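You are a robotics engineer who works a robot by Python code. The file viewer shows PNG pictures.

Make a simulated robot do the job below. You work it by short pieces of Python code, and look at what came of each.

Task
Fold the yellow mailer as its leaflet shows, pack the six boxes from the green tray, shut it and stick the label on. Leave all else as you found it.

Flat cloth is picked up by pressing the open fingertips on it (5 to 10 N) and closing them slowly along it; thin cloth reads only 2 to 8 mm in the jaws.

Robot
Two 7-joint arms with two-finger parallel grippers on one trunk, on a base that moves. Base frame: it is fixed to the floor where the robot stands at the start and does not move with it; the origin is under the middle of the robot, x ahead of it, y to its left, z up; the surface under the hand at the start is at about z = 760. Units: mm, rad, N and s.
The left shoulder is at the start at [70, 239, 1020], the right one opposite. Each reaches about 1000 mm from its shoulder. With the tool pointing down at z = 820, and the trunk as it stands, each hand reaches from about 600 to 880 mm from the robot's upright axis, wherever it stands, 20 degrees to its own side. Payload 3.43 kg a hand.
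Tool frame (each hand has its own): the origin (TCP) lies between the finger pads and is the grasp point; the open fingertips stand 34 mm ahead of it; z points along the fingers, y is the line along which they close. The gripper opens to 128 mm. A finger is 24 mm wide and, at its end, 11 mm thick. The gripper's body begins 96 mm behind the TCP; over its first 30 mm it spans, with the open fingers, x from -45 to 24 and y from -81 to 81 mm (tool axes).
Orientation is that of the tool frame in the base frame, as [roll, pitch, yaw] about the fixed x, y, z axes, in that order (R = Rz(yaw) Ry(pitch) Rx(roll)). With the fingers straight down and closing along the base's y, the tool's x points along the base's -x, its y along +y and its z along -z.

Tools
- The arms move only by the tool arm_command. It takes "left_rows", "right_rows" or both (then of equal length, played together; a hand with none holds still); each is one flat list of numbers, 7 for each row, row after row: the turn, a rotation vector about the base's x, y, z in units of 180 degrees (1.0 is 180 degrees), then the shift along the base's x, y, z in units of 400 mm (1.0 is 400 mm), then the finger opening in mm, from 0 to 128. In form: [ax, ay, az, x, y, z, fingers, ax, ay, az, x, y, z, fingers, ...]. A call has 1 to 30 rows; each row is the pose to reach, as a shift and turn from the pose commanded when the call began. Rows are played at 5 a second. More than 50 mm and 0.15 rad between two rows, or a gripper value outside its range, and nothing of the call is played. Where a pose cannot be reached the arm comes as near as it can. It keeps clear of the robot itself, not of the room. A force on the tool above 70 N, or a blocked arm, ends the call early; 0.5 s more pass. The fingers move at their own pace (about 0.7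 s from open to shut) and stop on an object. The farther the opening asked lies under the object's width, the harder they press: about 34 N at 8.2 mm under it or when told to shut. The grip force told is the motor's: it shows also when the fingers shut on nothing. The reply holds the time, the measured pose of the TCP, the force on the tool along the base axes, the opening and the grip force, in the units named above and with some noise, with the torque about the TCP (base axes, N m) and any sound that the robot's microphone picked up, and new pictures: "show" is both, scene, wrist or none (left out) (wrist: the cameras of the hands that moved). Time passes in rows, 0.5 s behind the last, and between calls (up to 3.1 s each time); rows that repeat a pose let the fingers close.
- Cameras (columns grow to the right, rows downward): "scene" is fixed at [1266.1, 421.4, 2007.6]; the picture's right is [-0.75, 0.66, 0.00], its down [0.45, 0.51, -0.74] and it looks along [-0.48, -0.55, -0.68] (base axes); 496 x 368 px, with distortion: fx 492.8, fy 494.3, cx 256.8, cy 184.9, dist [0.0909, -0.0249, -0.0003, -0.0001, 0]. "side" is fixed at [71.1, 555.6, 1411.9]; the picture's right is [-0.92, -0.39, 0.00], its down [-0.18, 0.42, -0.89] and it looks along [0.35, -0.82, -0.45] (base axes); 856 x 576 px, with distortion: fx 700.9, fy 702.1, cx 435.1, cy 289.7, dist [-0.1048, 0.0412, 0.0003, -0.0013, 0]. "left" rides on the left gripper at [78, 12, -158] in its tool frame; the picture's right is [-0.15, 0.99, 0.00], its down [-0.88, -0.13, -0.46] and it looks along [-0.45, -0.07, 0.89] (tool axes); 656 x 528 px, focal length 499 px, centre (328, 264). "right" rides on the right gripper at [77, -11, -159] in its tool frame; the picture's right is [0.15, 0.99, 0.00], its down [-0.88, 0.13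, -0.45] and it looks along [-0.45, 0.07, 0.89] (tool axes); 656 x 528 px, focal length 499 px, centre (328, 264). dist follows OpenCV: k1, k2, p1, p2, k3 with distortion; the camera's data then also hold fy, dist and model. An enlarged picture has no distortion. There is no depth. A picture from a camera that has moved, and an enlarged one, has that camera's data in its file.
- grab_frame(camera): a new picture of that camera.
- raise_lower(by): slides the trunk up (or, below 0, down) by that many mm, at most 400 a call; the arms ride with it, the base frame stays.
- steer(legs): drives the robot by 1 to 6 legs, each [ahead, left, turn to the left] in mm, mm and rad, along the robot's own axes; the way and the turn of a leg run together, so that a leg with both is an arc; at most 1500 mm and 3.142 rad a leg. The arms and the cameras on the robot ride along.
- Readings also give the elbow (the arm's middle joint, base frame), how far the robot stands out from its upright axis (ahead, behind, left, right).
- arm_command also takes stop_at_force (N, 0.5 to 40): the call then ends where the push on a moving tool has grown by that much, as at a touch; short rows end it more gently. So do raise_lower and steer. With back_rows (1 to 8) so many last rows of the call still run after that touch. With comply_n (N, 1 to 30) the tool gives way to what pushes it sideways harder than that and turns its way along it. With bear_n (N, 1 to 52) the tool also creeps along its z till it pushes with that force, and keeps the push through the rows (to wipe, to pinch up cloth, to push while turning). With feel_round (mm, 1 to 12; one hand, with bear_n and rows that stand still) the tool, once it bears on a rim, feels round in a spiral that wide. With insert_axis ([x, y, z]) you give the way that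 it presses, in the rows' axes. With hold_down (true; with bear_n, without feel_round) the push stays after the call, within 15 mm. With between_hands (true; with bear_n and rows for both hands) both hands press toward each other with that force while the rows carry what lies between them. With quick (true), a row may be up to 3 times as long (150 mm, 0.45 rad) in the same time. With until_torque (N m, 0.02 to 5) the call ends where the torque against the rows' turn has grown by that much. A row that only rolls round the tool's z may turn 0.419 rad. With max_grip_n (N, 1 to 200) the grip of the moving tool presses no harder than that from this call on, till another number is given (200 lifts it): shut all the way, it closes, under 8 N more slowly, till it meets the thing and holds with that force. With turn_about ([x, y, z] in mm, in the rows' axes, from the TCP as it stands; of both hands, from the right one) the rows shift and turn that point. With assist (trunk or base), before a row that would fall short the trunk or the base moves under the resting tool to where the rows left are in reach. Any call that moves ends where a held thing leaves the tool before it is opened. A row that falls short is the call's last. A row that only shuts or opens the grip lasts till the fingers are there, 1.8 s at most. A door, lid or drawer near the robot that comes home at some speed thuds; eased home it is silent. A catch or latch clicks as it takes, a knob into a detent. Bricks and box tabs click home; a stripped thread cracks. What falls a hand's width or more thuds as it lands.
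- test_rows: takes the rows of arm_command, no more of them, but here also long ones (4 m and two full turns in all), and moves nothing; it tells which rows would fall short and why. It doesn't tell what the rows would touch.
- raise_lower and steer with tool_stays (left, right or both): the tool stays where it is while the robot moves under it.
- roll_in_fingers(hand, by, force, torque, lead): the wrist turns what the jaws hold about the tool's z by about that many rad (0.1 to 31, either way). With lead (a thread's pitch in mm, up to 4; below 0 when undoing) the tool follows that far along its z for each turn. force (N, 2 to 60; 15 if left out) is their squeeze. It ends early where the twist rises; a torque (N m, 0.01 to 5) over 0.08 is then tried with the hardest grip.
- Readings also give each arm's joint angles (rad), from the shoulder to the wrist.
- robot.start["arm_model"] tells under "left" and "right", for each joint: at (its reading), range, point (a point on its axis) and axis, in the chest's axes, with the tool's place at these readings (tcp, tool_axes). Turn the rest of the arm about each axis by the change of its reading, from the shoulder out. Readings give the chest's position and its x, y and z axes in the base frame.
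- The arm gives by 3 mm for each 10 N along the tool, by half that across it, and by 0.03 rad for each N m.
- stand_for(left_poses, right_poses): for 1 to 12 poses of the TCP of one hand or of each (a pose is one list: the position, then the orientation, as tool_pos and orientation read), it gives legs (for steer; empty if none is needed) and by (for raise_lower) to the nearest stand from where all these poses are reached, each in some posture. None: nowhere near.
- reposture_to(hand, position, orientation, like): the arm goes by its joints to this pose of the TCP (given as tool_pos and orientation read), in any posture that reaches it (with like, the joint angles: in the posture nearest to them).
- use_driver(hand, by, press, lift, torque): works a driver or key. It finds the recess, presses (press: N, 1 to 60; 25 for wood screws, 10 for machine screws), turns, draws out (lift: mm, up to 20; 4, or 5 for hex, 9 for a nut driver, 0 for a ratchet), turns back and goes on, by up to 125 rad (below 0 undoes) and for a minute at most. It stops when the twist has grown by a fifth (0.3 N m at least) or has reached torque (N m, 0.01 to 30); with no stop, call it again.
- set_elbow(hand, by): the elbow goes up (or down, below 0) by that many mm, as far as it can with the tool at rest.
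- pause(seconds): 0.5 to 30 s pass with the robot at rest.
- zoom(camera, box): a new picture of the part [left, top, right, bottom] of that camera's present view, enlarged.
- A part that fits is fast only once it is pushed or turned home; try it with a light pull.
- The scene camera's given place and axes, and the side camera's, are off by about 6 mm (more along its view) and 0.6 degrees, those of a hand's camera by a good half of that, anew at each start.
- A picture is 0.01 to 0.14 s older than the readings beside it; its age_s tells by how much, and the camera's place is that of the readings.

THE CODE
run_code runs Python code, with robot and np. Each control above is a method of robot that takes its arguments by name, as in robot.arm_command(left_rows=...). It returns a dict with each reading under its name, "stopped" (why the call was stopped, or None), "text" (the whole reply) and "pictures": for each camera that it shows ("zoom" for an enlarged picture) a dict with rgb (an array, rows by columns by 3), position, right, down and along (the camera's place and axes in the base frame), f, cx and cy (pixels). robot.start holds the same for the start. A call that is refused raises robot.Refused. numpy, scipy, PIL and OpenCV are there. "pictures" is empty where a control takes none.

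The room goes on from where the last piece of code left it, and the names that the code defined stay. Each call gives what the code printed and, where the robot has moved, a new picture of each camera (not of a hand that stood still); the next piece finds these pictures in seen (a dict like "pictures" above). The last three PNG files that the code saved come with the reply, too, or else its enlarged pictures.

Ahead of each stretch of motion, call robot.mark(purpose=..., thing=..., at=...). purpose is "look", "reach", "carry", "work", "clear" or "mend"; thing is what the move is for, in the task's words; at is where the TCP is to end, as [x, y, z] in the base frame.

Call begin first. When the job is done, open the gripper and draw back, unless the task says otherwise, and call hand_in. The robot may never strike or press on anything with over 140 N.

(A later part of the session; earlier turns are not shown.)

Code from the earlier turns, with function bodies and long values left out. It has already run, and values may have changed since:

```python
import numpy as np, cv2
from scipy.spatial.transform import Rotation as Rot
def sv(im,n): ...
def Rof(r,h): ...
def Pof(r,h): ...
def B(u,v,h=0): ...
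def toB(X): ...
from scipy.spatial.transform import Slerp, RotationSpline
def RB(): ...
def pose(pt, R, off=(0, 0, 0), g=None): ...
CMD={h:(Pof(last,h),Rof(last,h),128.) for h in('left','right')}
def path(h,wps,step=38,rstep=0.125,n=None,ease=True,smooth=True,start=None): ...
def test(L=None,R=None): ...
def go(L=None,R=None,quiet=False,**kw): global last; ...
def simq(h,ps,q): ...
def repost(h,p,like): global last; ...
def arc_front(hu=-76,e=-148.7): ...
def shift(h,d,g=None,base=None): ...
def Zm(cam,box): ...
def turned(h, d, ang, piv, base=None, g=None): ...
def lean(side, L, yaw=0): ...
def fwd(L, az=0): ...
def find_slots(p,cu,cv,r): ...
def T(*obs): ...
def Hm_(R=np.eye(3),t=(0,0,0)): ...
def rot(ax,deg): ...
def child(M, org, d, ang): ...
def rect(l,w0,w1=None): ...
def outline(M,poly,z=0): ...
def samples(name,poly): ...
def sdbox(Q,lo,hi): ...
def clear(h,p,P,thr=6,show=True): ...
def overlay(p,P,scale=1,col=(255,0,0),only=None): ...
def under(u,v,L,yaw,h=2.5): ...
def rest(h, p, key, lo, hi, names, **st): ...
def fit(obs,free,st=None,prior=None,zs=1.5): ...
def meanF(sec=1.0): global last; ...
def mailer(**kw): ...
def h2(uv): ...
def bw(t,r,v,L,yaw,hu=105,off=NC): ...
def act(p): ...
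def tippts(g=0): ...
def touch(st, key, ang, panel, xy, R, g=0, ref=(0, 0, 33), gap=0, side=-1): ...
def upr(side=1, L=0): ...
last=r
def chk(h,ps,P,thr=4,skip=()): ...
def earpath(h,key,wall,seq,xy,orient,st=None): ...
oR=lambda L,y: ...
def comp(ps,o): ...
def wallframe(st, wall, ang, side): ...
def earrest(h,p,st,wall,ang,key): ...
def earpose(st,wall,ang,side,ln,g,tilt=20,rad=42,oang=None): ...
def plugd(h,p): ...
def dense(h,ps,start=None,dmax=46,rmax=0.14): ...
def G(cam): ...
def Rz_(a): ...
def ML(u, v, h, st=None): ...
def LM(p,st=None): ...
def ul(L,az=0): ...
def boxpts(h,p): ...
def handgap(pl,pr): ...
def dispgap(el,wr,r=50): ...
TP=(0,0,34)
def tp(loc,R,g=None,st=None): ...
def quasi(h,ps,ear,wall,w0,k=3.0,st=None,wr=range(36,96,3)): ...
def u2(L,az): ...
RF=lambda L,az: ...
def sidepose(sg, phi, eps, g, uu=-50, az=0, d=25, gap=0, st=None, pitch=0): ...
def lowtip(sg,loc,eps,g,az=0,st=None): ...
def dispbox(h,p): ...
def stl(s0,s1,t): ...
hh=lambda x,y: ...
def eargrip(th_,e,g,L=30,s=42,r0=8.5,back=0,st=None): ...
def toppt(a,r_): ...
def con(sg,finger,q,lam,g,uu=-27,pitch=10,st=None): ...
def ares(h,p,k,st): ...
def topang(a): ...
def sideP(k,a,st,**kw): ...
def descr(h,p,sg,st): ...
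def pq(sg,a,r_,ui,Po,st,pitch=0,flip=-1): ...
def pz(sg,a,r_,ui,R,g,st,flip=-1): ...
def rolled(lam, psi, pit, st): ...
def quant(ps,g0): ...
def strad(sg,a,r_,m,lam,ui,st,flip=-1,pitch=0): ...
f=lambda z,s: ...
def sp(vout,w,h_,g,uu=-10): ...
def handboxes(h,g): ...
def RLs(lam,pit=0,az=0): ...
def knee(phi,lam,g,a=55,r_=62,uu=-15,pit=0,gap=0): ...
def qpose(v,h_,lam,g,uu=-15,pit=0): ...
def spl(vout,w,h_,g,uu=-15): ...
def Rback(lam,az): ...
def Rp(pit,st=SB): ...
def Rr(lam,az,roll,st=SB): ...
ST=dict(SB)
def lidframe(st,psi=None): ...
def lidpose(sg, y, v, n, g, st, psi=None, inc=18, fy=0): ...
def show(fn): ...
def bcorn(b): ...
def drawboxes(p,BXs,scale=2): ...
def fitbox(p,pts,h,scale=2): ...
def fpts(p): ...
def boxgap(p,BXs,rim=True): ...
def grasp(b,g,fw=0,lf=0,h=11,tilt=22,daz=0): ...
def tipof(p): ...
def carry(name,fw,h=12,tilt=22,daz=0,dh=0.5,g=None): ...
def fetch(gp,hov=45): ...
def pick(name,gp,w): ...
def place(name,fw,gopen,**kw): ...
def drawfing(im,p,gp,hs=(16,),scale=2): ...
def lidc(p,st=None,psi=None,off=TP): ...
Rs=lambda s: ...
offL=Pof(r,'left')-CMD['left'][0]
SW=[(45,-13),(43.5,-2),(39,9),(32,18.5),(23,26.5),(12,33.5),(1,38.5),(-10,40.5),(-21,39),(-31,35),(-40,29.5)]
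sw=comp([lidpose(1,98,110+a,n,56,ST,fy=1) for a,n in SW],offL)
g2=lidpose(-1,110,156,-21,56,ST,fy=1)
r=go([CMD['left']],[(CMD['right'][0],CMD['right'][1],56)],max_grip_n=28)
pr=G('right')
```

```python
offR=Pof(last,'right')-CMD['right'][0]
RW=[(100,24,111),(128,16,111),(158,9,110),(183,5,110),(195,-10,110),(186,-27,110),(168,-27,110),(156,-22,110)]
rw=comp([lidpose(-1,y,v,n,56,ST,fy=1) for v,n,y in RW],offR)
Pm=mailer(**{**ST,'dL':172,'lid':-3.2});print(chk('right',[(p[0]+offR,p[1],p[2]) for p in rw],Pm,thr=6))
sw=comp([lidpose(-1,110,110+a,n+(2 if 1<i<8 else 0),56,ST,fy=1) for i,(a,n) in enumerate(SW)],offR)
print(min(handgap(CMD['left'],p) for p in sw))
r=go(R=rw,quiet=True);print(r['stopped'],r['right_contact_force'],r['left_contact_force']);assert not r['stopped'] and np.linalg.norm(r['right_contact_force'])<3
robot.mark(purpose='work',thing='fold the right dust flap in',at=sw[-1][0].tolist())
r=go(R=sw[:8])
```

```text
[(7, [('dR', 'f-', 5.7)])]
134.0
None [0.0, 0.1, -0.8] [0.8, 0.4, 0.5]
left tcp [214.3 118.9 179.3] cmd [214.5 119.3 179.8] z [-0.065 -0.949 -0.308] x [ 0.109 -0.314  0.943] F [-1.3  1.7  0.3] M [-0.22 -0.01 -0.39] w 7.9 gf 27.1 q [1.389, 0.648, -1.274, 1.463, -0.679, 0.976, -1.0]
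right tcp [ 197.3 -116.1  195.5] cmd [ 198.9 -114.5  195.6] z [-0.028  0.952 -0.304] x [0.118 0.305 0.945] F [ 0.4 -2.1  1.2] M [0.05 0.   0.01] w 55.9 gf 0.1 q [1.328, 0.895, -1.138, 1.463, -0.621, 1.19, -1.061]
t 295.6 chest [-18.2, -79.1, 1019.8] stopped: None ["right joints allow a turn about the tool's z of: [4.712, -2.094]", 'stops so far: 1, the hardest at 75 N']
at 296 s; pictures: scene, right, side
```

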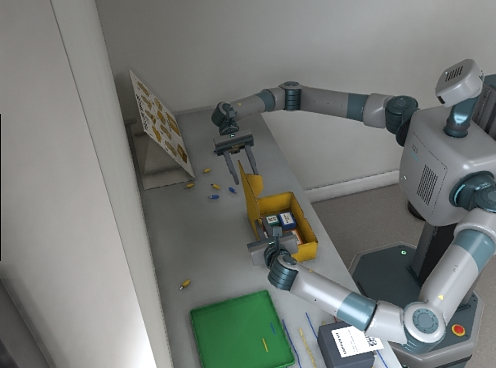

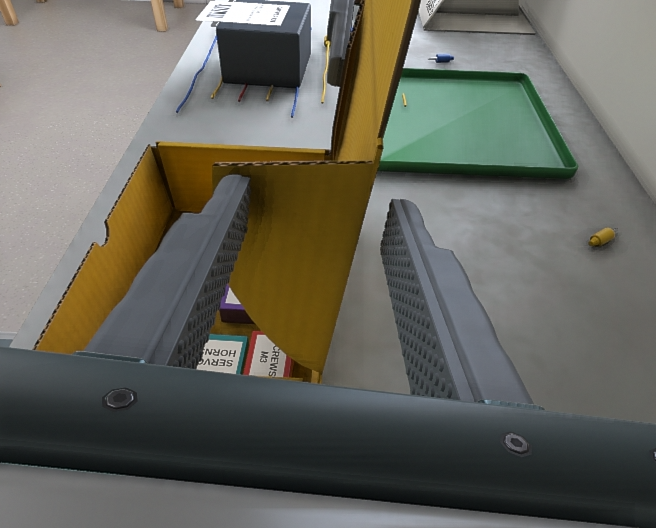

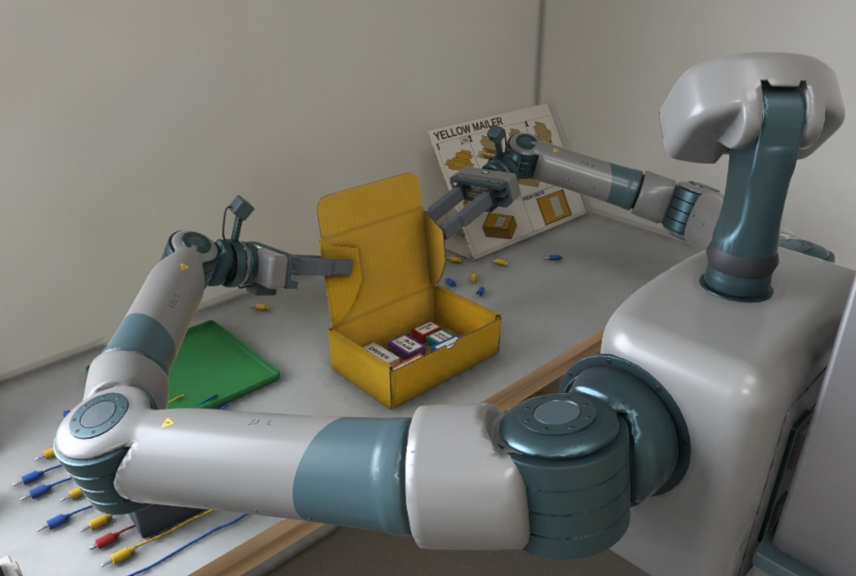

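```python
offR=Pof(last,'right')-CMD['right'][0];offR[2]=0
sw2=comp([lidpose(-1,110,110+a,n,56,ST,fy=1) for a,n in((-21,40),(-32,36),(-40,31.5),(-44,29.5))],offR)
r=go(R=sw2+[sw2[-1],(sw2[-1][0],sw2[-1][1],0)],max_grip_n=32)
for h in('left','right'):print(lidc((Pof(r,h),Rof(r,h))).round(1))
```

```text
left tcp [213.6 117.8 179.3] cmd [214.5 119.3 179.8] z [-0.061 -0.949 -0.31 ] x [ 0.107 -0.315  0.943] F [0.5 1.3 0.6] M [-0.06 -0.06 -0.25] w 7.8 gf 26.5 q [1.382, 0.648, -1.274, 1.463, -0.682, 0.972, -1.009]
right tcp [212.5 -79.1 192.8] cmd [214.2 -78.8 193.4] z [-0.035  0.953 -0.302] x [0.112 0.304 0.946] F [-0.9 -0.9 -0.9] M [0.14 0.1  0.39] w 8.2 gf 33.9 q [1.337, 0.822, -1.162, 1.433, -0.642, 1.154, -1.063]
t 297.5 chest [-16.9, -79.9, 1024.4] stopped: None ['left_mean force: [1.04, 0.97, 0.27]', 'right_mean force: [-1.35, -0.08, 0.41]', "right joints allow a turn about the tool's z of: [4.887, -2.094]", 'stops so far: 1, the hardest at 75 N']
[95.7 67.6  1.9]
[109.5 -64.8   1.9]
at 298 s; pictures: scene, right, side
```

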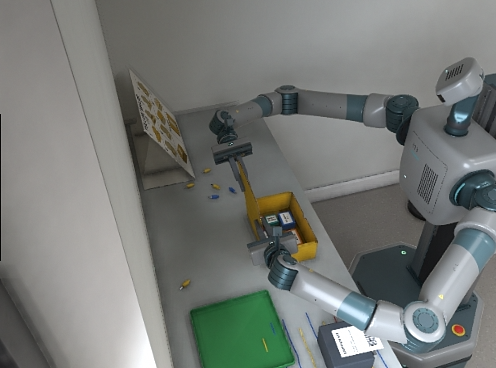

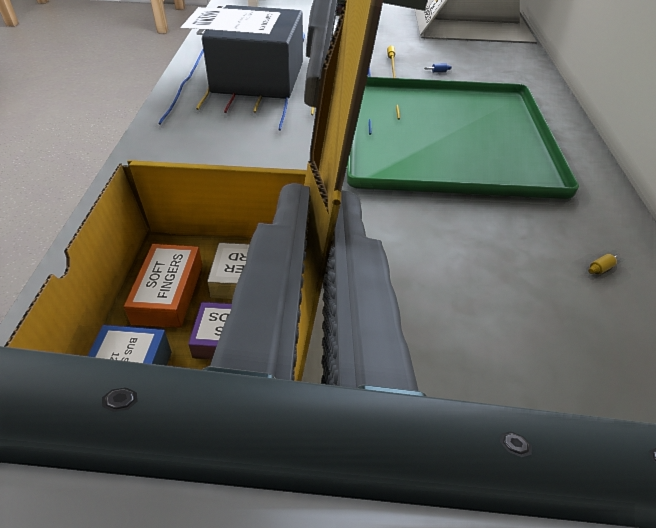

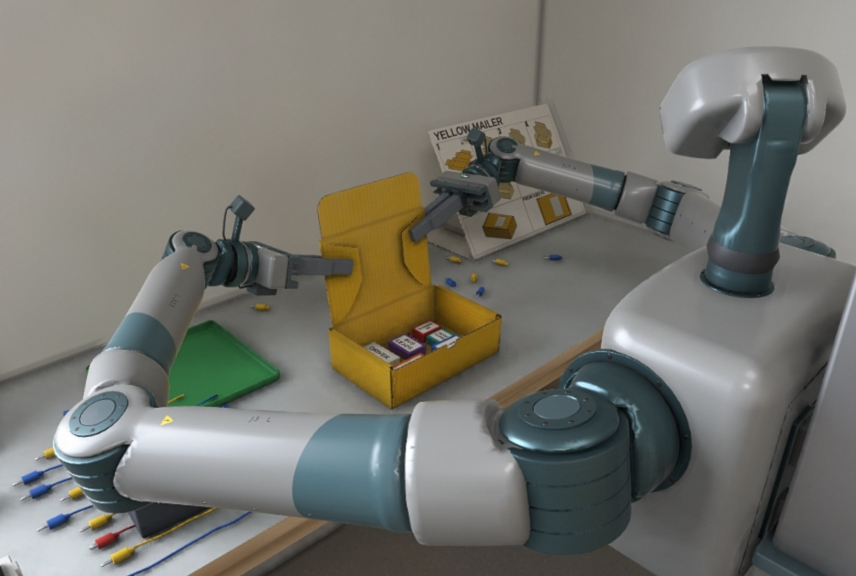

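```python
S1={**ST,'dL':172,'dR':172};Pm=mailer(**S1)
zs_=Zm('side',[300,160,520,420]);sv(overlay(zs_,Pm,2),'a.png');print(zs_['rgb'].shape)
pr=G('right');sv(overlay(pr,Pm,2),'b.png');pl=G('left');sv(overlay(pl,Pm,2),'c.png')
```

```text
(575, 856, 3)
at 298 s; pictures: a.png, b.png, c.png
```

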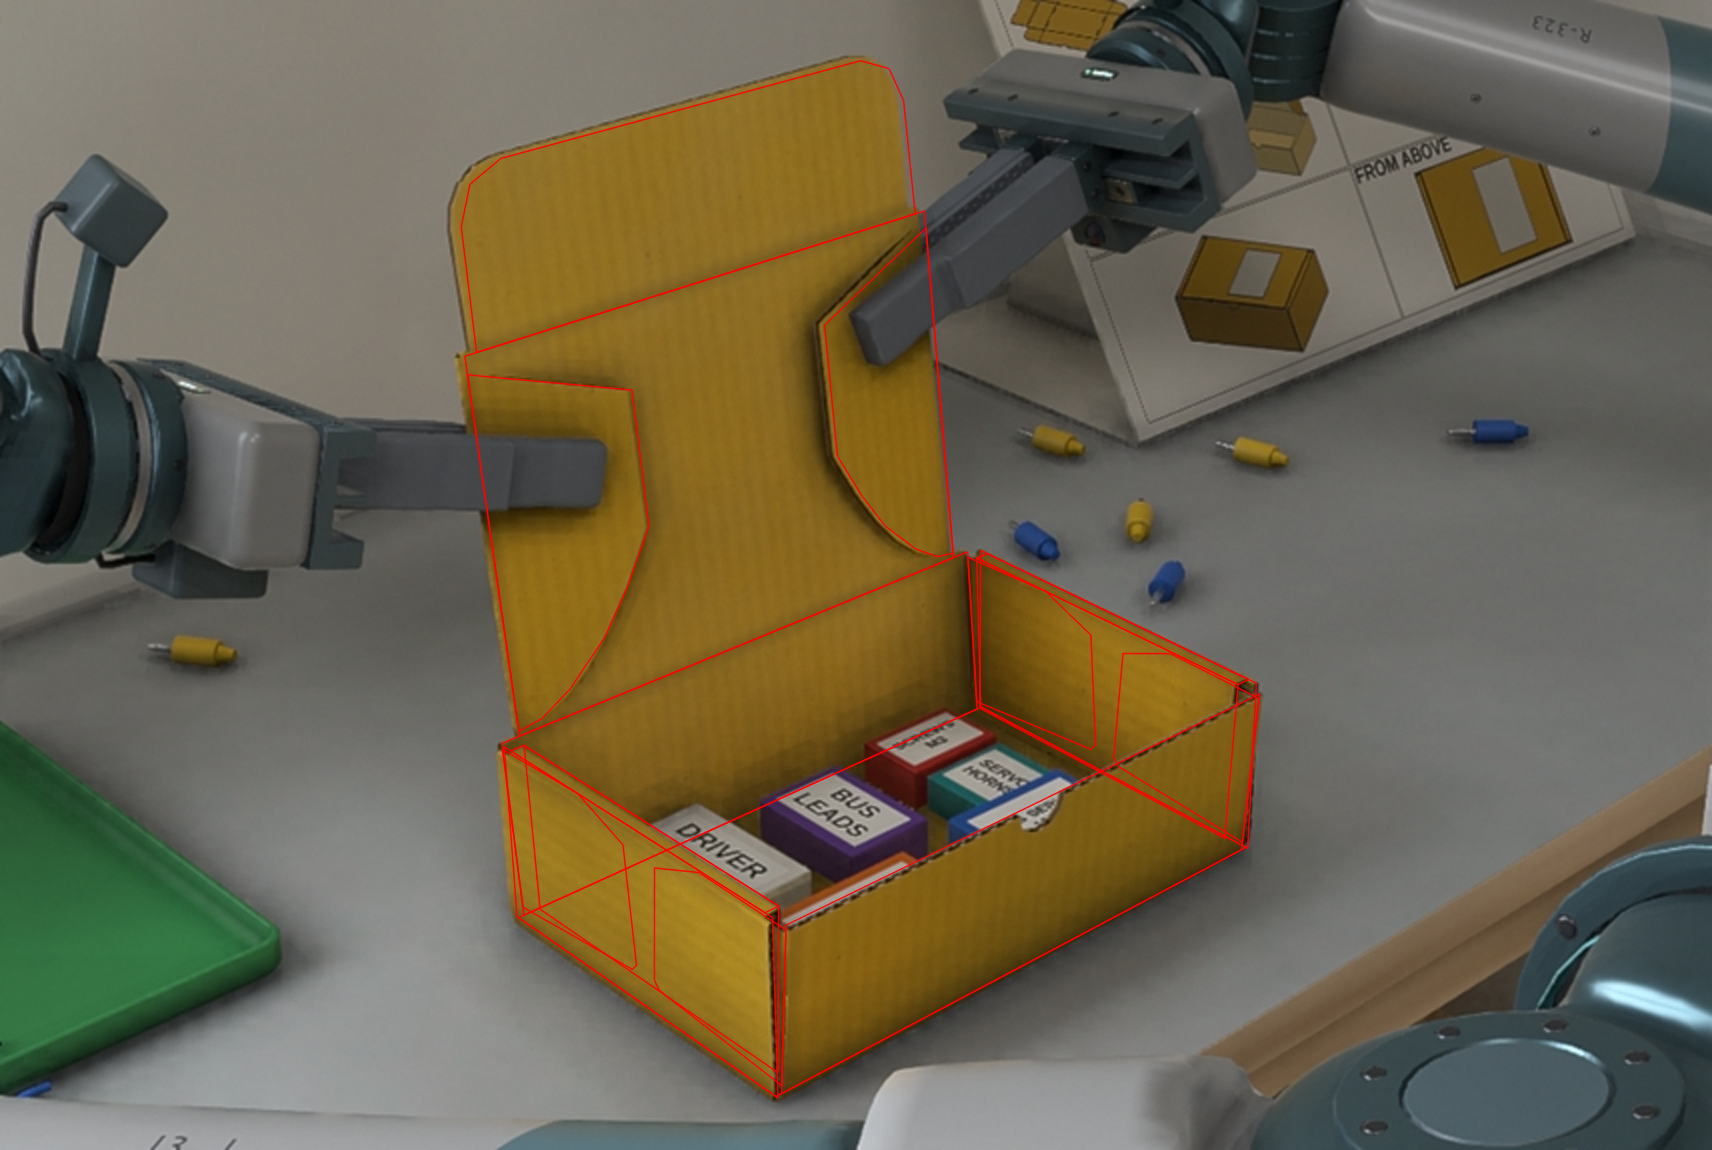

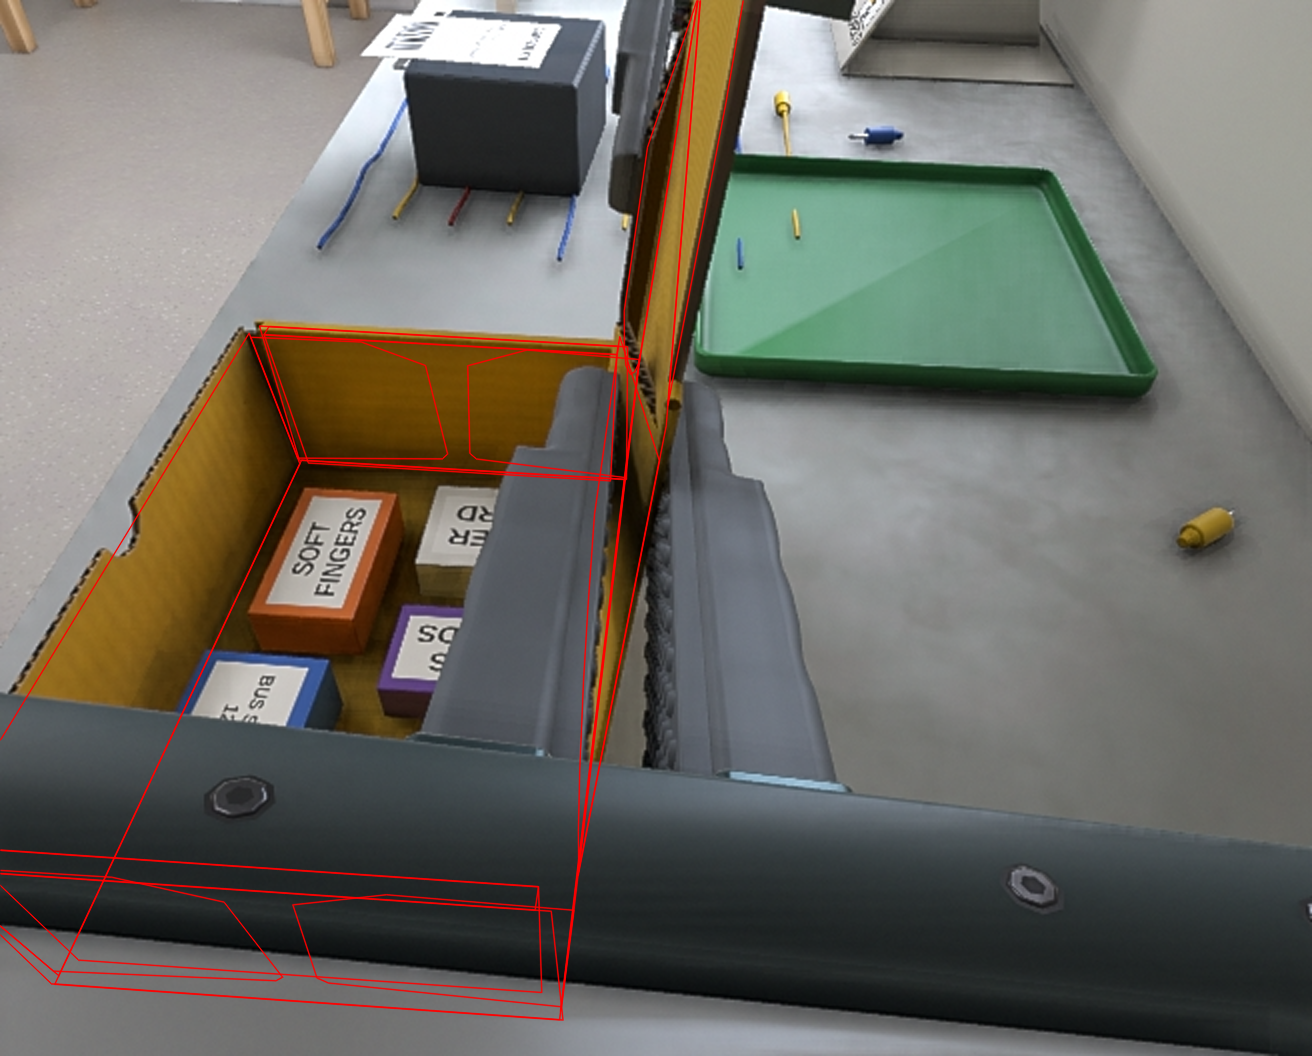

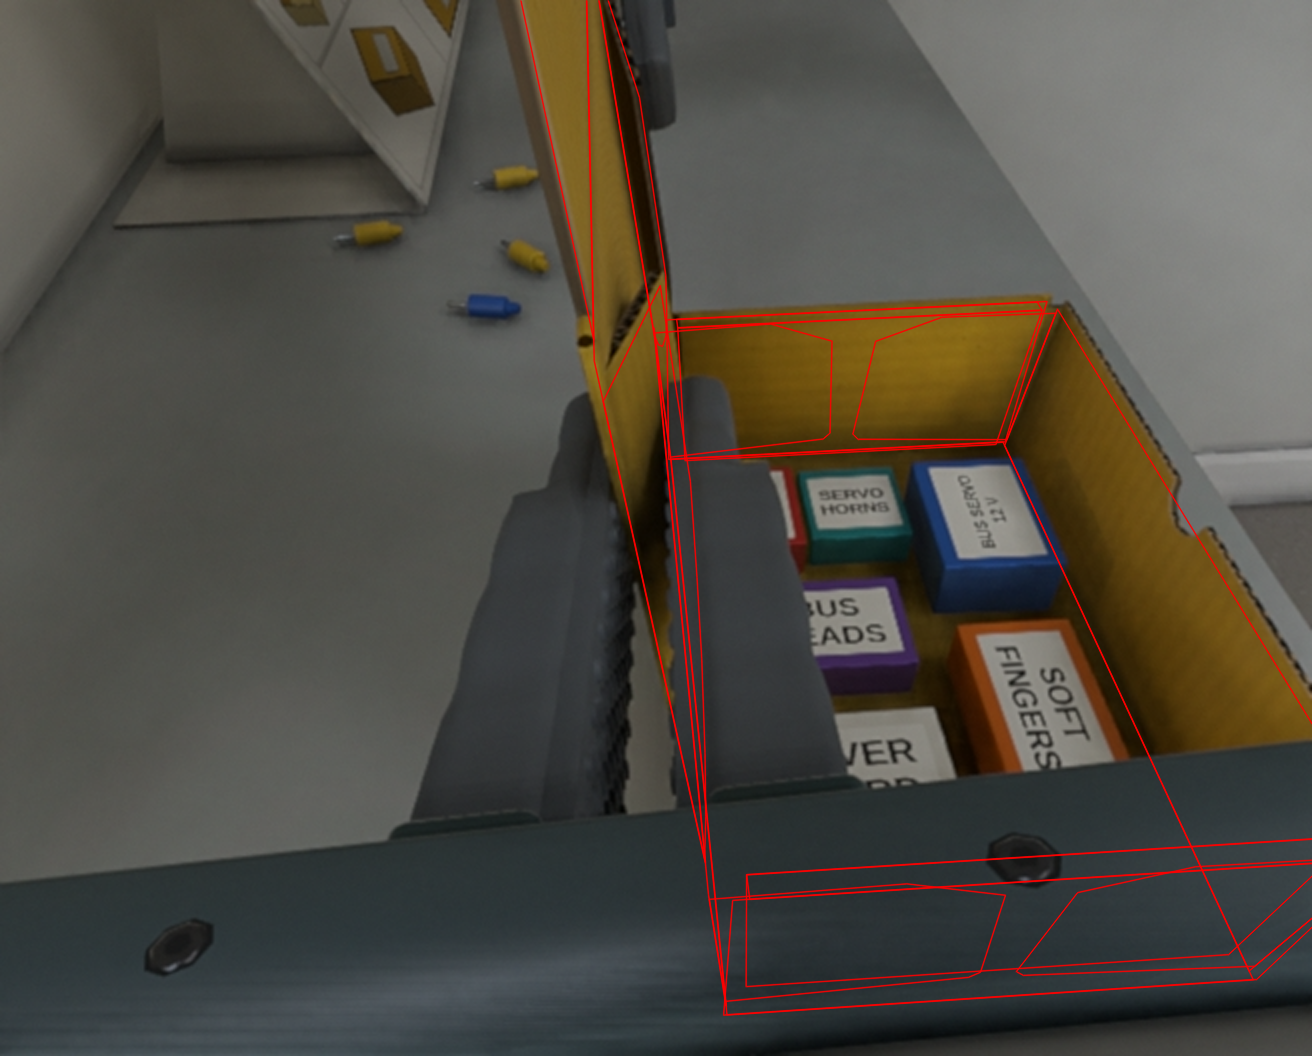

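```python
def Mlid(st): return mailer(**st)['lid'][0]
def withpsi(st,psi,Bk=None):
    s=dict(st)
    if Bk is not None: s['Bk']=Bk
    s['lid']=180-psi-s['Bk'];return s
def ride(p,s0,s1):
    D=Mlid(s1)@np.linalg.inv(Mlid(s0));X=D[:3,:3]@toB(p[0])+D[:3,3];return (B(*X),RB()@D[:3,:3]@RB().T@p[1],p[2])
S1={**ST,'u':117.3,'dL':172,'dR':172};psi0=180-S1['Bk']-S1['lid'];print(psi0)
n=11;v=np.ones(n);v[0]=.55;v[-1]=.45;v[-2]=.8;tt=np.cumsum(v)/v.sum()
Ss=[withpsi(S1,psi0+(38-psi0)*t,85+3*min(1,t/0.25)) for t in tt]
L=[ride(CMD['left'],S1,s) for s in Ss];Rr_=[ride(CMD['right'],S1,s) for s in Ss]
Rend=ride(CMD['right'],S1,withpsi(S1,18,88))
for x in simq('left',L[::2],last['left_joint angles']):print(x,dispgap(x[2],x[3]))
for x in simq('right',Rr_[::2]+[Rend],last['right_joint angles']):print(x)
print(dispbox('left',L[-1]),plugd('right',Rr_[-1]),plugd('right',Rend),clear('right',Rend,mailer(**withpsi(S1,18,88)),thr=12))
print(clear('left',L[-1],mailer(**Ss[-1]),thr=15))
_=test(L+[L[-1]]*3,Rr_+[ride(CMD['right'],S1,withpsi(S1,p,88)) for p in(31,24,18)])
```

```text
96.7
(array([ 1.37,  0.66, -1.27,  1.51, -0.71,  0.92, -1.03]), np.float64(0.0), array([-39., 561., 203.]), array([215., 344., 253.])) 82
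(array([ 1.34,  0.73, -1.25,  1.67, -0.81,  0.8 , -1.12]), np.float64(0.0), array([-58., 584., 197.]), array([175., 344., 252.])) 81
(array([ 1.3 ,  0.78, -1.24,  1.81, -0.91,  0.68, -1.21]), np.float64(0.0), array([-75., 602., 188.]), array([138., 345., 242.])) 77
(array([ 1.25,  0.83, -1.23,  1.92, -1.03,  0.56, -1.32]), np.float64(0.0), array([-92., 616., 176.]), array([105., 345., 226.])) 70
(array([ 1.19,  0.87, -1.23,  2.02, -1.14,  0.46, -1.45]), np.float64(0.0), array([-108.,  627.,  161.]), array([ 75., 346., 202.])) 57
(array([ 1.14,  0.88, -1.22,  2.06, -1.2 ,  0.39, -1.54]), np.float64(0.0), array([-118.,  632.,  149.]), array([ 60., 346., 185.])) 45
(array([ 1.32,  0.85, -1.15,  1.48, -0.66,  1.11, -1.09]), np.float64(0.0), array([ -86., -459.,  203.]), array([ 208., -303.,  267.]))
(array([ 1.27,  0.92, -1.11,  1.65, -0.72,  0.98, -1.21]), np.float64(0.0), array([-113., -482.,  196.]), array([ 164., -303.,  266.]))
(array([ 1.2 ,  0.99, -1.07,  1.8 , -0.78,  0.86, -1.35]), np.float64(0.0), array([-139., -501.,  186.]), array([ 125., -302.,  256.]))
(array([ 1.11,  1.05, -1.02,  1.92, -0.83,  0.75, -1.51]), np.float64(0.0), array([-165., -515.,  175.]), array([  89., -302.,  238.]))
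(array([ 0.99,  1.09, -0.97,  2.02, -0.87,  0.64, -1.71]), np.float64(0.0), array([-190., -526.,  160.]), array([  57., -301.,  213.]))
(array([ 0.91,  1.11, -0.92,  2.06, -0.88,  0.58, -1.86]), np.float64(0.0), array([-204., -530.,  148.]), array([  40., -301.,  194.]))
(array([ 0.6 ,  1.08, -0.72,  2.11, -0.89,  0.5 , -2.32]), np.float64(0.1), array([-241., -526.,   95.]), array([   8., -300.,  135.]))
54 122.4 107.1 [('lid', 'f+', -0.7), ('lid', 'f-', -2.3), ('lid', 'F+', -0.7), ('lid', 'F-', -2.3), ('dR', 'f+', -0.2), ('dR', 'f-', -7.2), ('dR', 'F+', -0.7), ('dR', 'F-', -2.8), ('flap', 'F+', 10.8), ('flap', 'F-', 10.8)]
[('lid', 'f+', -1.5), ('lid', 'f-', -1.5), ('lid', 'F+', -1.5), ('lid', 'F-', -1.5), ('dL', 'f+', -6.5), ('dL', 'f-', -1.5), ('dL', 'F+', -1.5), ('dL', 'F-', -1.5)]
every row is in reach
at 298 s; pictures: scene, side
```

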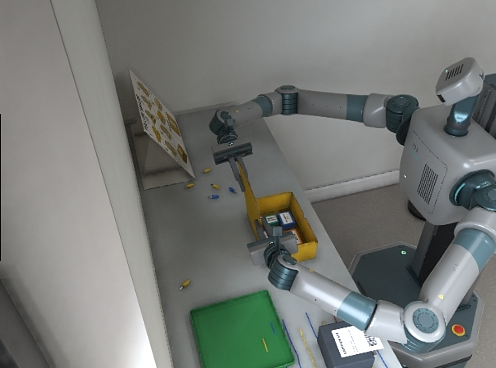

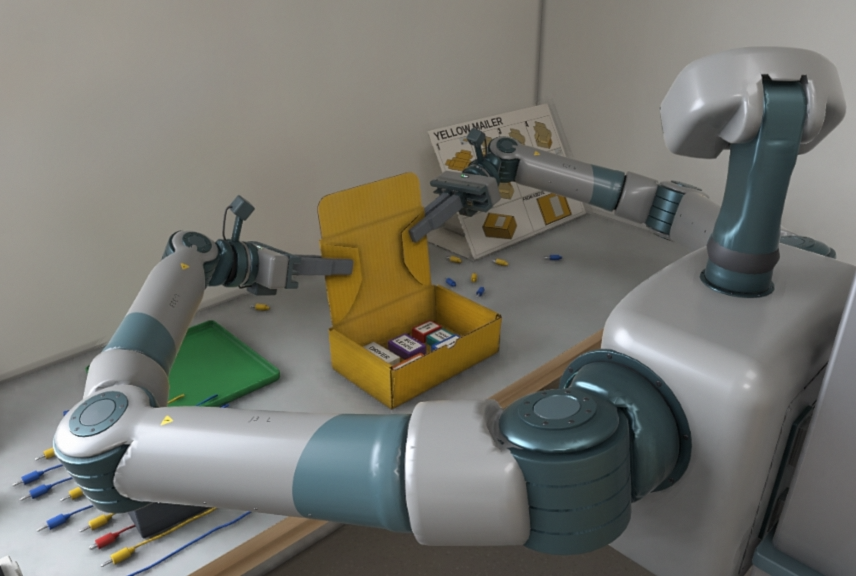

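```python
Ss=[withpsi(S1,psi0+(40-psi0)*t,85+3*min(1,t/0.25)) for t in tt]
L=[ride(CMD['left'],S1,s) for s in Ss];Rr_=[ride(CMD['right'],S1,s) for s in Ss]
robot.mark(purpose='work',thing='fold the lid forward with both dust flaps held in',at=Rr_[-1][0].tolist())
r=go(L,Rr_);S2=Ss[-1]
print(toB(np.array(r['left_elbow'])) if 'left_elbow' in r else [k for k in r if 'elbow' in k])
zs_=Zm('side',[300,200,520,420]);sv(overlay(zs_,mailer(**S2),2),'a.png');z=Zm('scene',[225,160,355,280]);sv(overlay(z,mailer(**S2),2),'b.png')
```

```text
left tcp [115.3 120.2 143.1] cmd [116.2 120.7 142.8] z [ 0.215 -0.953 -0.213] x [-0.733 -0.302  0.61 ] F [ 1.1 -1.2  0.5] M [ 0.36  0.09 -0.03] w 7.8 gf 26.9 q [1.171, 0.881, -1.234, 2.051, -1.176, 0.421, -1.517]
right tcp [102.4 -77.6 153.6] cmd [103.4 -77.3 152.3] z [ 0.242  0.947 -0.211] x [-0.72   0.321  0.615] F [-1.1  1.3  1. ] M [-0.48  0.12  0.1 ] w 8.1 gf 34.3 q [0.958, 1.107, -0.953, 2.058, -0.887, 0.599, -1.798]
t 300.3 chest [-19.3, -78.5, 1021.8] stopped: None ["left joints allow a turn about the tool's z of: [1.571, -6.283]", "right joints allow a turn about the tool's z of: [6.283, -1.396]", 'stops so far: 1, the hardest at 75 N']
[-115.84194502  632.6452828   157.60907984]
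at 300 s; pictures: scene, right, left, side, a.png, b.png
```

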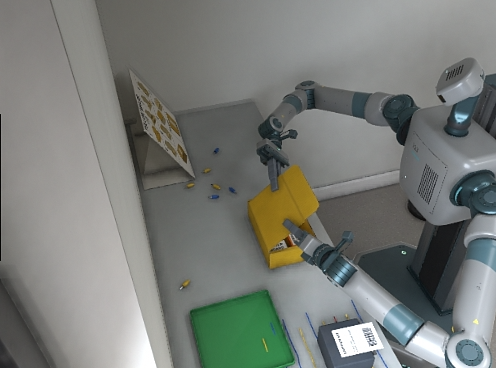

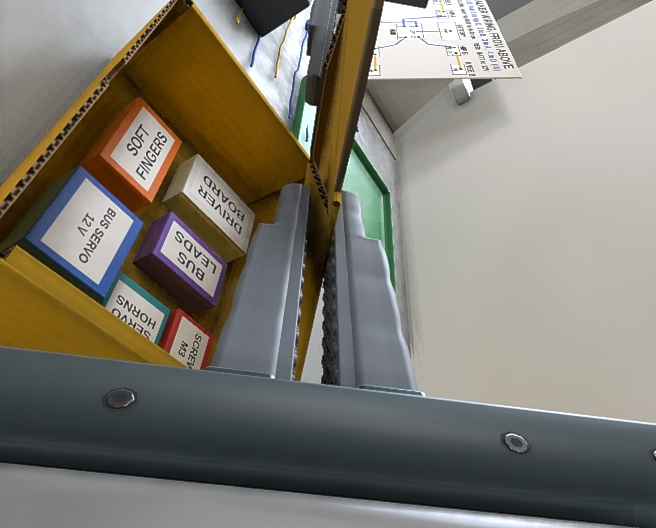

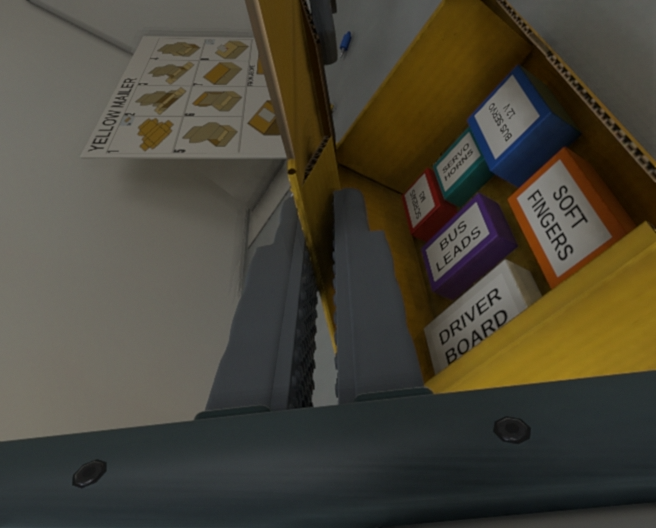

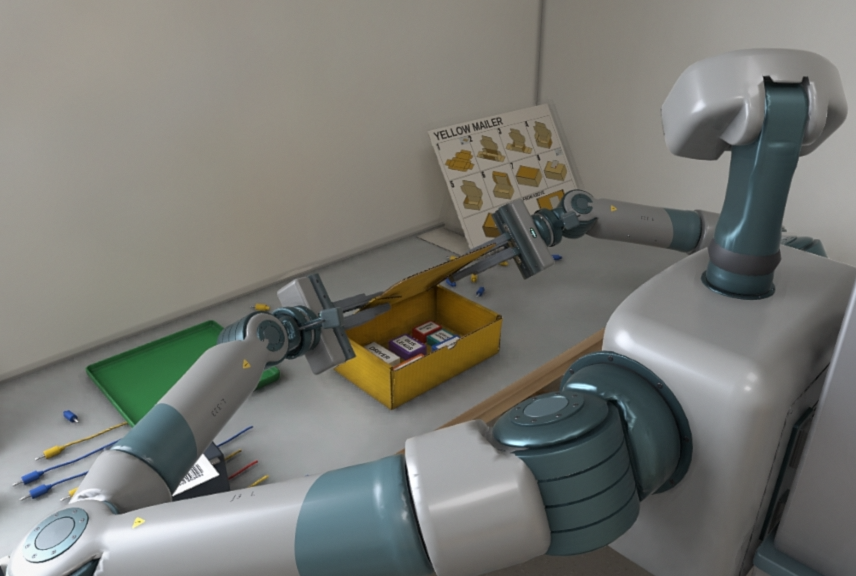

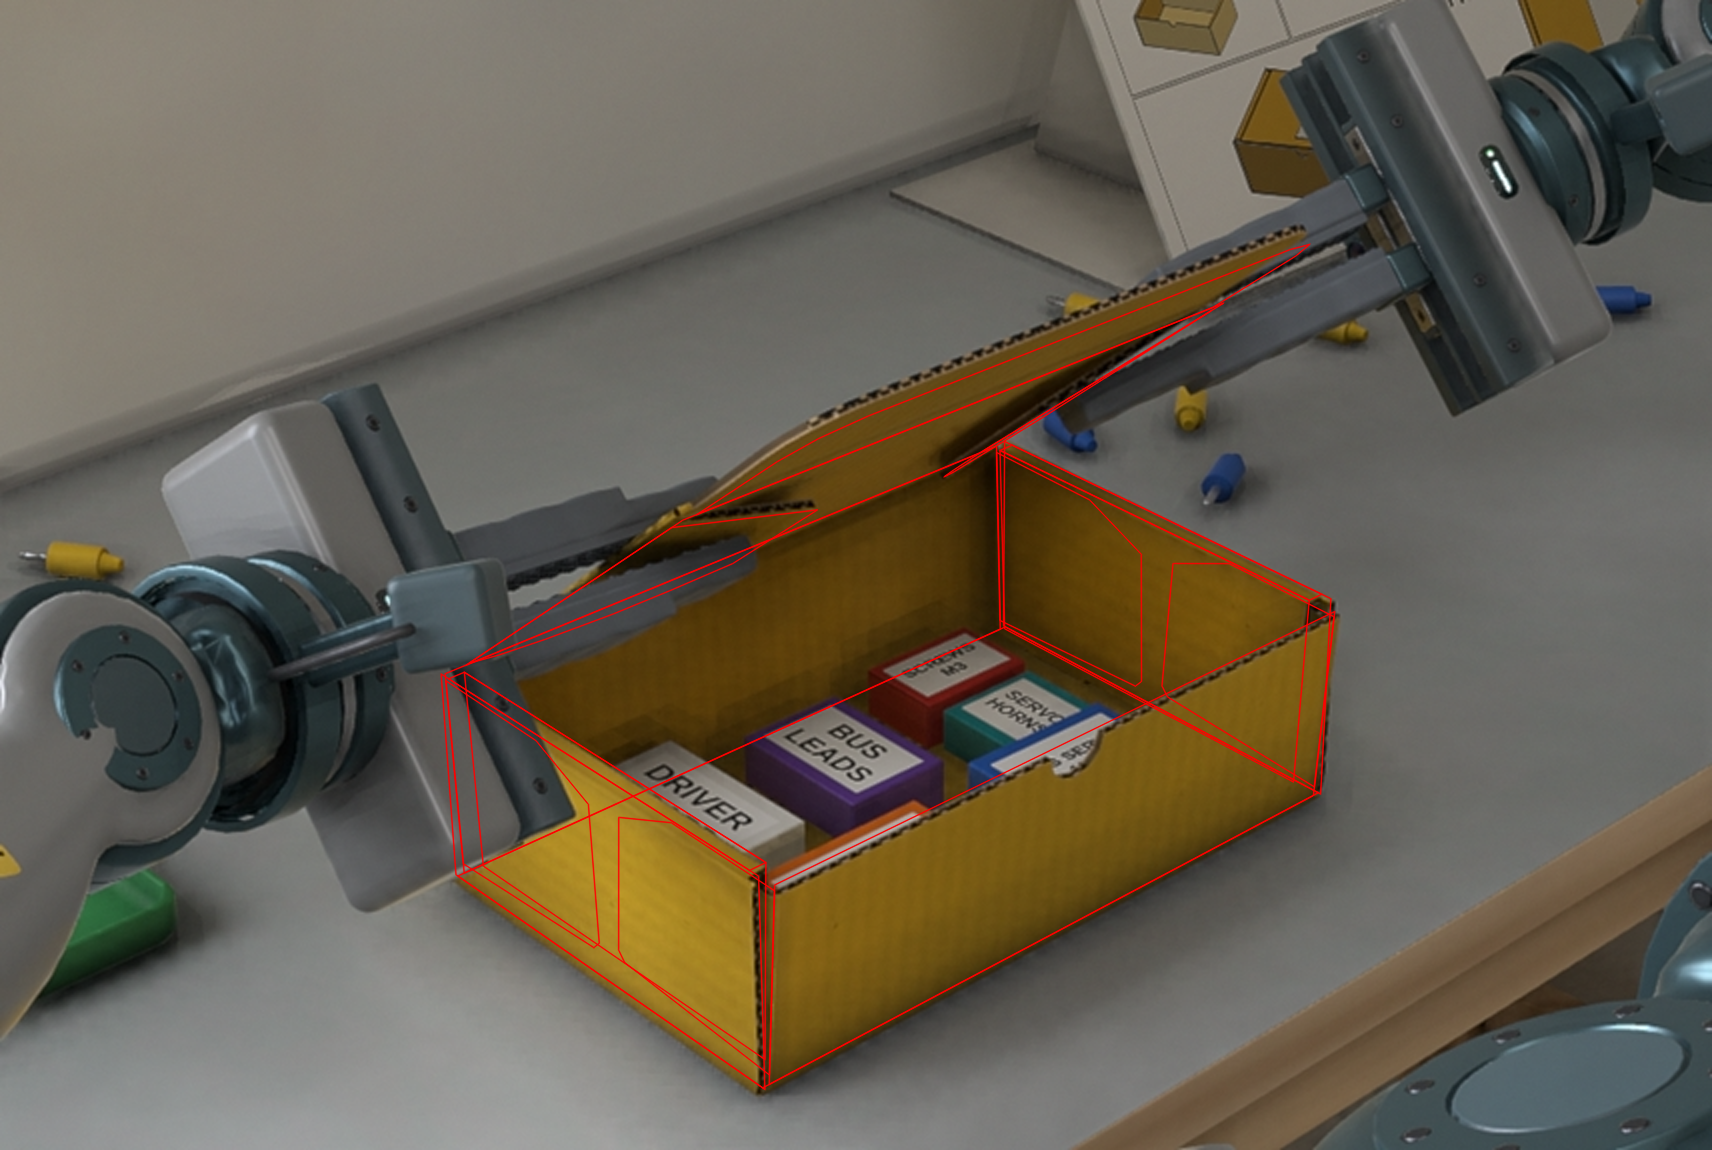

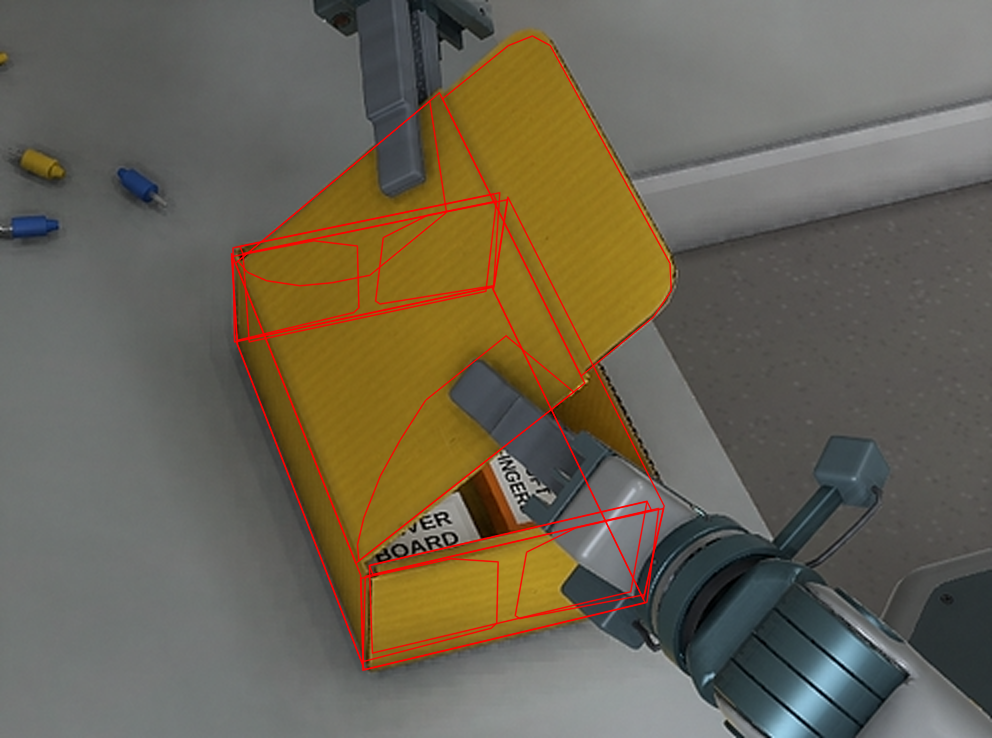

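```python
S2=withpsi({**S1,'u':117.5,'v':19.5},41,88)
def lidpt(y,v,n,st):
    o,ey,ev,en=lidframe(st);return o+ey*y+ev*v+en*n
Rf=lidpose(1,100,0,0,0,ST,psi=65,inc=58)[1];RfB=RB().T@Rf;print(RfB.round(2))
CORN=np.array([[x,y,34] for x in(-11,11) for y in(-10.5,10.5)],float)
def onpanel(st,key,r,v,gap=0,R=None,g=0):
    R=Rf if R is None else R;M=mailer(**st)[key][0];nrm=-M[:3,2];vv=M[:3,1]*np.sign(M[1,1]);P=M[:3,3]+M[:3,0]*r+vv*v+nrm*(1.5+gap)
    C=CORN@(RB().T@R).T;d=C@nrm;w=np.exp(-(d-d.min())/2.0);c=(C*w[:,None]).sum(0)/w.sum();c=c+nrm*(d.min()-c@nrm)
    return (B(*(P-c)),R,g)
M=mailer(**S2)['flap'][0];print(M.round(2))
R0=CMD['left'][1];sl=Slerp([0,1],Rot.from_matrix([R0,Rf]));Rs=lambda s:sl([s]).as_matrix()[0]
st0=onpanel(S2,'flap',42,-22,gap=7)
W=[pose(lidpt(108,112,4,S2),R0,TP,44),pose(lidpt(122,143,-8,S2),Rs(.1),TP,44),pose(lidpt(148,128,-48,S2),Rs(.4),TP,20),pose(lidpt(175,55,-42,S2),Rs(.8),TP,0),st0]
L=path('left',W,step=34,start=(CMD['left'][0],R0,44))
L=[(a,b,44 if i<6 else 0) for i,(a,b,_) in enumerate(L)]
print(np.array([lidc(p,S2) for p in L]).round())
Pm=mailer(**{**S2,'dL':92});print(chk('left',[(a,b,44 if i<9 else 0) for i,(a,b,_) in enumerate(L)],Pm,thr=8))
fold=[onpanel({**S2,'flap':f_},'flap',42,-22) for f_ in(0,8,20,34,48,62,76,88,97,103,106)]
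print(np.array([tipof(p) for p in fold]).round())
for p,f_ in zip(fold,(0,8,20,34,48,62,76,88,97,103,106)): print(f_,clear('left',p,mailer(**{**S2,'dL':92,'flap':f_}),thr=8),handgap(p,CMD['right']))
for x in simq('left',L[::2]+fold[::3],last['left_joint angles']):print(x,dispgap(x[2],x[3]))
_=test(L+fold)
```

```text
[[-0.23 -0.91  0.35]
 [-0.84  0.01 -0.53]
 [ 0.48 -0.42 -0.77]]
[[-7.5000e-01  1.0000e-02 -6.6000e-01  8.4580e+01]
 [ 1.0000e-02  1.0000e+00  1.0000e-02  1.9970e+01]
 [ 6.6000e-01 -0.0000e+00 -7.5000e-01  1.7186e+02]
 [ 0.0000e+00  0.0000e+00  0.0000e+00  1.0000e+00]]
[[101.  87.   4.]
 [109. 116.   4.]
 [121. 143.  -7.]
 [134. 140. -25.]
 [146. 131. -45.]
 [153. 116. -52.]
 [164.  90. -50.]
 [174.  61. -44.]
 [180.  34. -37.]
 [185.   6. -30.]
 [189. -17. -24.]
 [191. -30. -20.]]
[(0, [('dL', 'f+', -7.2)]), (1, [('dL', 'f+', 1.9)]), (8, [('flap', 'f+', 1.7)]), (11, [('flap', 'f+', 6.1)])]
[[ 61.  -9. 210.]
 [ 57. -10. 206.]
 [ 53. -11. 198.]
 [ 50. -11. 188.]
 [ 49. -11. 178.]
 [ 45. -11. 166.]
 [ 39. -11. 152.]
 [ 43. -11. 143.]
 [ 47. -11. 139.]
 [ 51. -11. 136.]
 [ 53. -11. 135.]]
0 [('flap', 'f+', 0.1)] 73.0
8 [('flap', 'f+', 0.1)] 72.0
20 [('flap', 'f+', 0.1), ('flap', 'f-', 7.4)] 70.0
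34 [('flap', 'f+', -0.0), ('flap', 'f-', 5.2)] 66.0
48 [('flap', 'f+', -0.7), ('flap', 'f-', 2.8)] 61.0
62 [('flap', 'f+', -0.5), ('flap', 'f-', 0.4)] 57.0
76 [('flap', 'f+', 1.7), ('flap', 'f-', -0.4)] 56.0
88 [('flap', 'f+', 3.5), ('flap', 'f-', -0.4)] 51.0
97 [('flap', 'f+', 5.0), ('flap', 'f-', -0.0)] 46.0
103 [('flap', 'f+', 6.0), ('flap', 'f-', 0.0)] 42.0
106 [('flap', 'f+', 6.5), ('flap', 'f-', 0.0)] 41.0
(array([ 1.13,  0.91, -1.19,  2.05, -1.12,  0.44, -1.58]), np.float64(0.0), array([-130.,  642.,  150.]), array([ 59., 364., 191.])) 50
(array([ 1.18,  1.04, -1.16,  2.09, -1.07,  0.52, -1.53]), np.float64(0.0), array([-165.,  675.,  180.]), array([ 44., 414., 228.])) 88
(array([ 1.44,  0.99, -1.23,  2.14, -1.4 ,  0.68, -0.93]), np.float64(0.1), array([-134.,  663.,  239.]), array([ 33., 379., 319.])) 157
(array([ 1.63,  0.84, -1.29,  2.18, -1.6 ,  0.9 , -0.45]), np.float64(0.1), array([-84., 618., 288.]), array([ 13., 307., 377.])) 188
(array([ 1.75,  0.63, -1.34,  2.17, -1.68,  1.08, -0.12]), np.float64(0.0), array([-37., 550., 335.]), array([-10., 221., 409.])) 212
(array([ 1.82,  0.47, -1.38,  2.13, -1.7 ,  1.17,  0.05]), np.float64(0.0), array([ -9., 486., 365.]), array([-25., 152., 421.])) 238
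(array([ 1.83,  0.42, -1.39,  2.14, -1.71,  1.18,  0.11]), np.float64(0.0), array([ -4., 468., 370.]), array([-33., 135., 418.])) 243
(array([ 1.8 ,  0.42, -1.41,  2.19, -1.77,  1.18,  0.17]), np.float64(0.0), array([ -0., 467., 359.]), array([-44., 134., 396.])) 232
(array([ 1.75,  0.42, -1.45,  2.25, -1.87,  1.18,  0.23]), np.float64(0.0), array([  5., 466., 336.]), array([-55., 134., 359.])) 209
(array([ 1.72,  0.42, -1.48,  2.23, -1.91,  1.16,  0.21]), np.float64(0.0), array([  6., 468., 324.]), array([-43., 134., 344.])) 197
every row is in reach
at 300 s; pictures: scene, side
```

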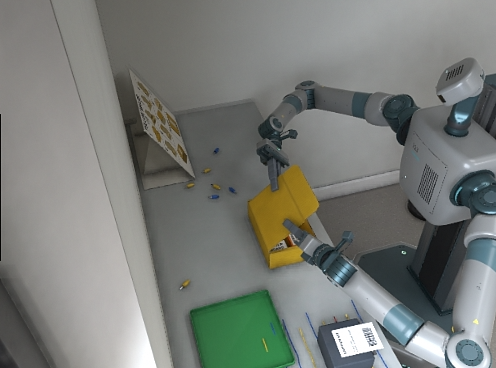

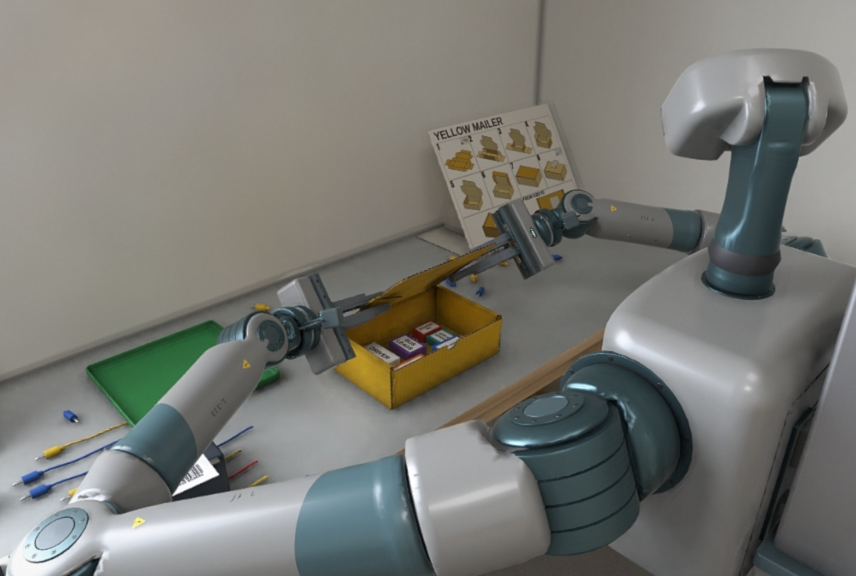

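```python
robot.mark(purpose='reach',thing='front flap of the lid',at=st0[0].tolist())
r=go([(CMD['left'][0],R0,44)],quiet=True);print(r['left_grip_width'],r['left_contact_force'],r['right_contact_force']);assert r['left_grip_width']>40
L=[(a,b,44 if i<4 else 0) for i,(a,b,_) in enumerate(L)]
r=go(L)
S2['dL']=92
zs_=Zm('side',[300,200,520,420]);sv(overlay(zs_,mailer(**S2),2),'a.png');z=Zm('scene',[225,160,355,280]);sv(overlay(z,mailer(**S2),2),'b.png')
```

```text
44.2 [0.3, 1.7, -0.3] [0.2, -1.3, 1.7]
left tcp [ 52.8   6.8 242.8] cmd [ 54.    8.7 241.2] z [ 0.346 -0.533 -0.772] x [-0.233 -0.846  0.479] F [-0.1 -0.2 -0.3] M [ 0.02 -0.02  0.05] w 0.0 gf 12.0 q [1.918, 0.436, -1.471, 2.131, -1.667, 1.105, 0.112]
right tcp [100.7 -78.  151.7] cmd [103.4 -77.3 152.3] z [ 0.25   0.945 -0.208] x [-0.721  0.326  0.612] F [ 1.1 -0.4  0.4] M [-0.3   0.13 -0.01] w 8.1 gf 33.8 q [0.96, 1.108, -0.956, 2.063, -0.897, 0.586, -1.787]
t 303.9 chest [-18.5, -78.8, 1020.8] stopped: None ["left joints allow a turn about the tool's z of: [2.967, -2.967]", 'stops so far: 1, the hardest at 75 N']
at 304 s; pictures: scene, left, side, a.png, b.png
```

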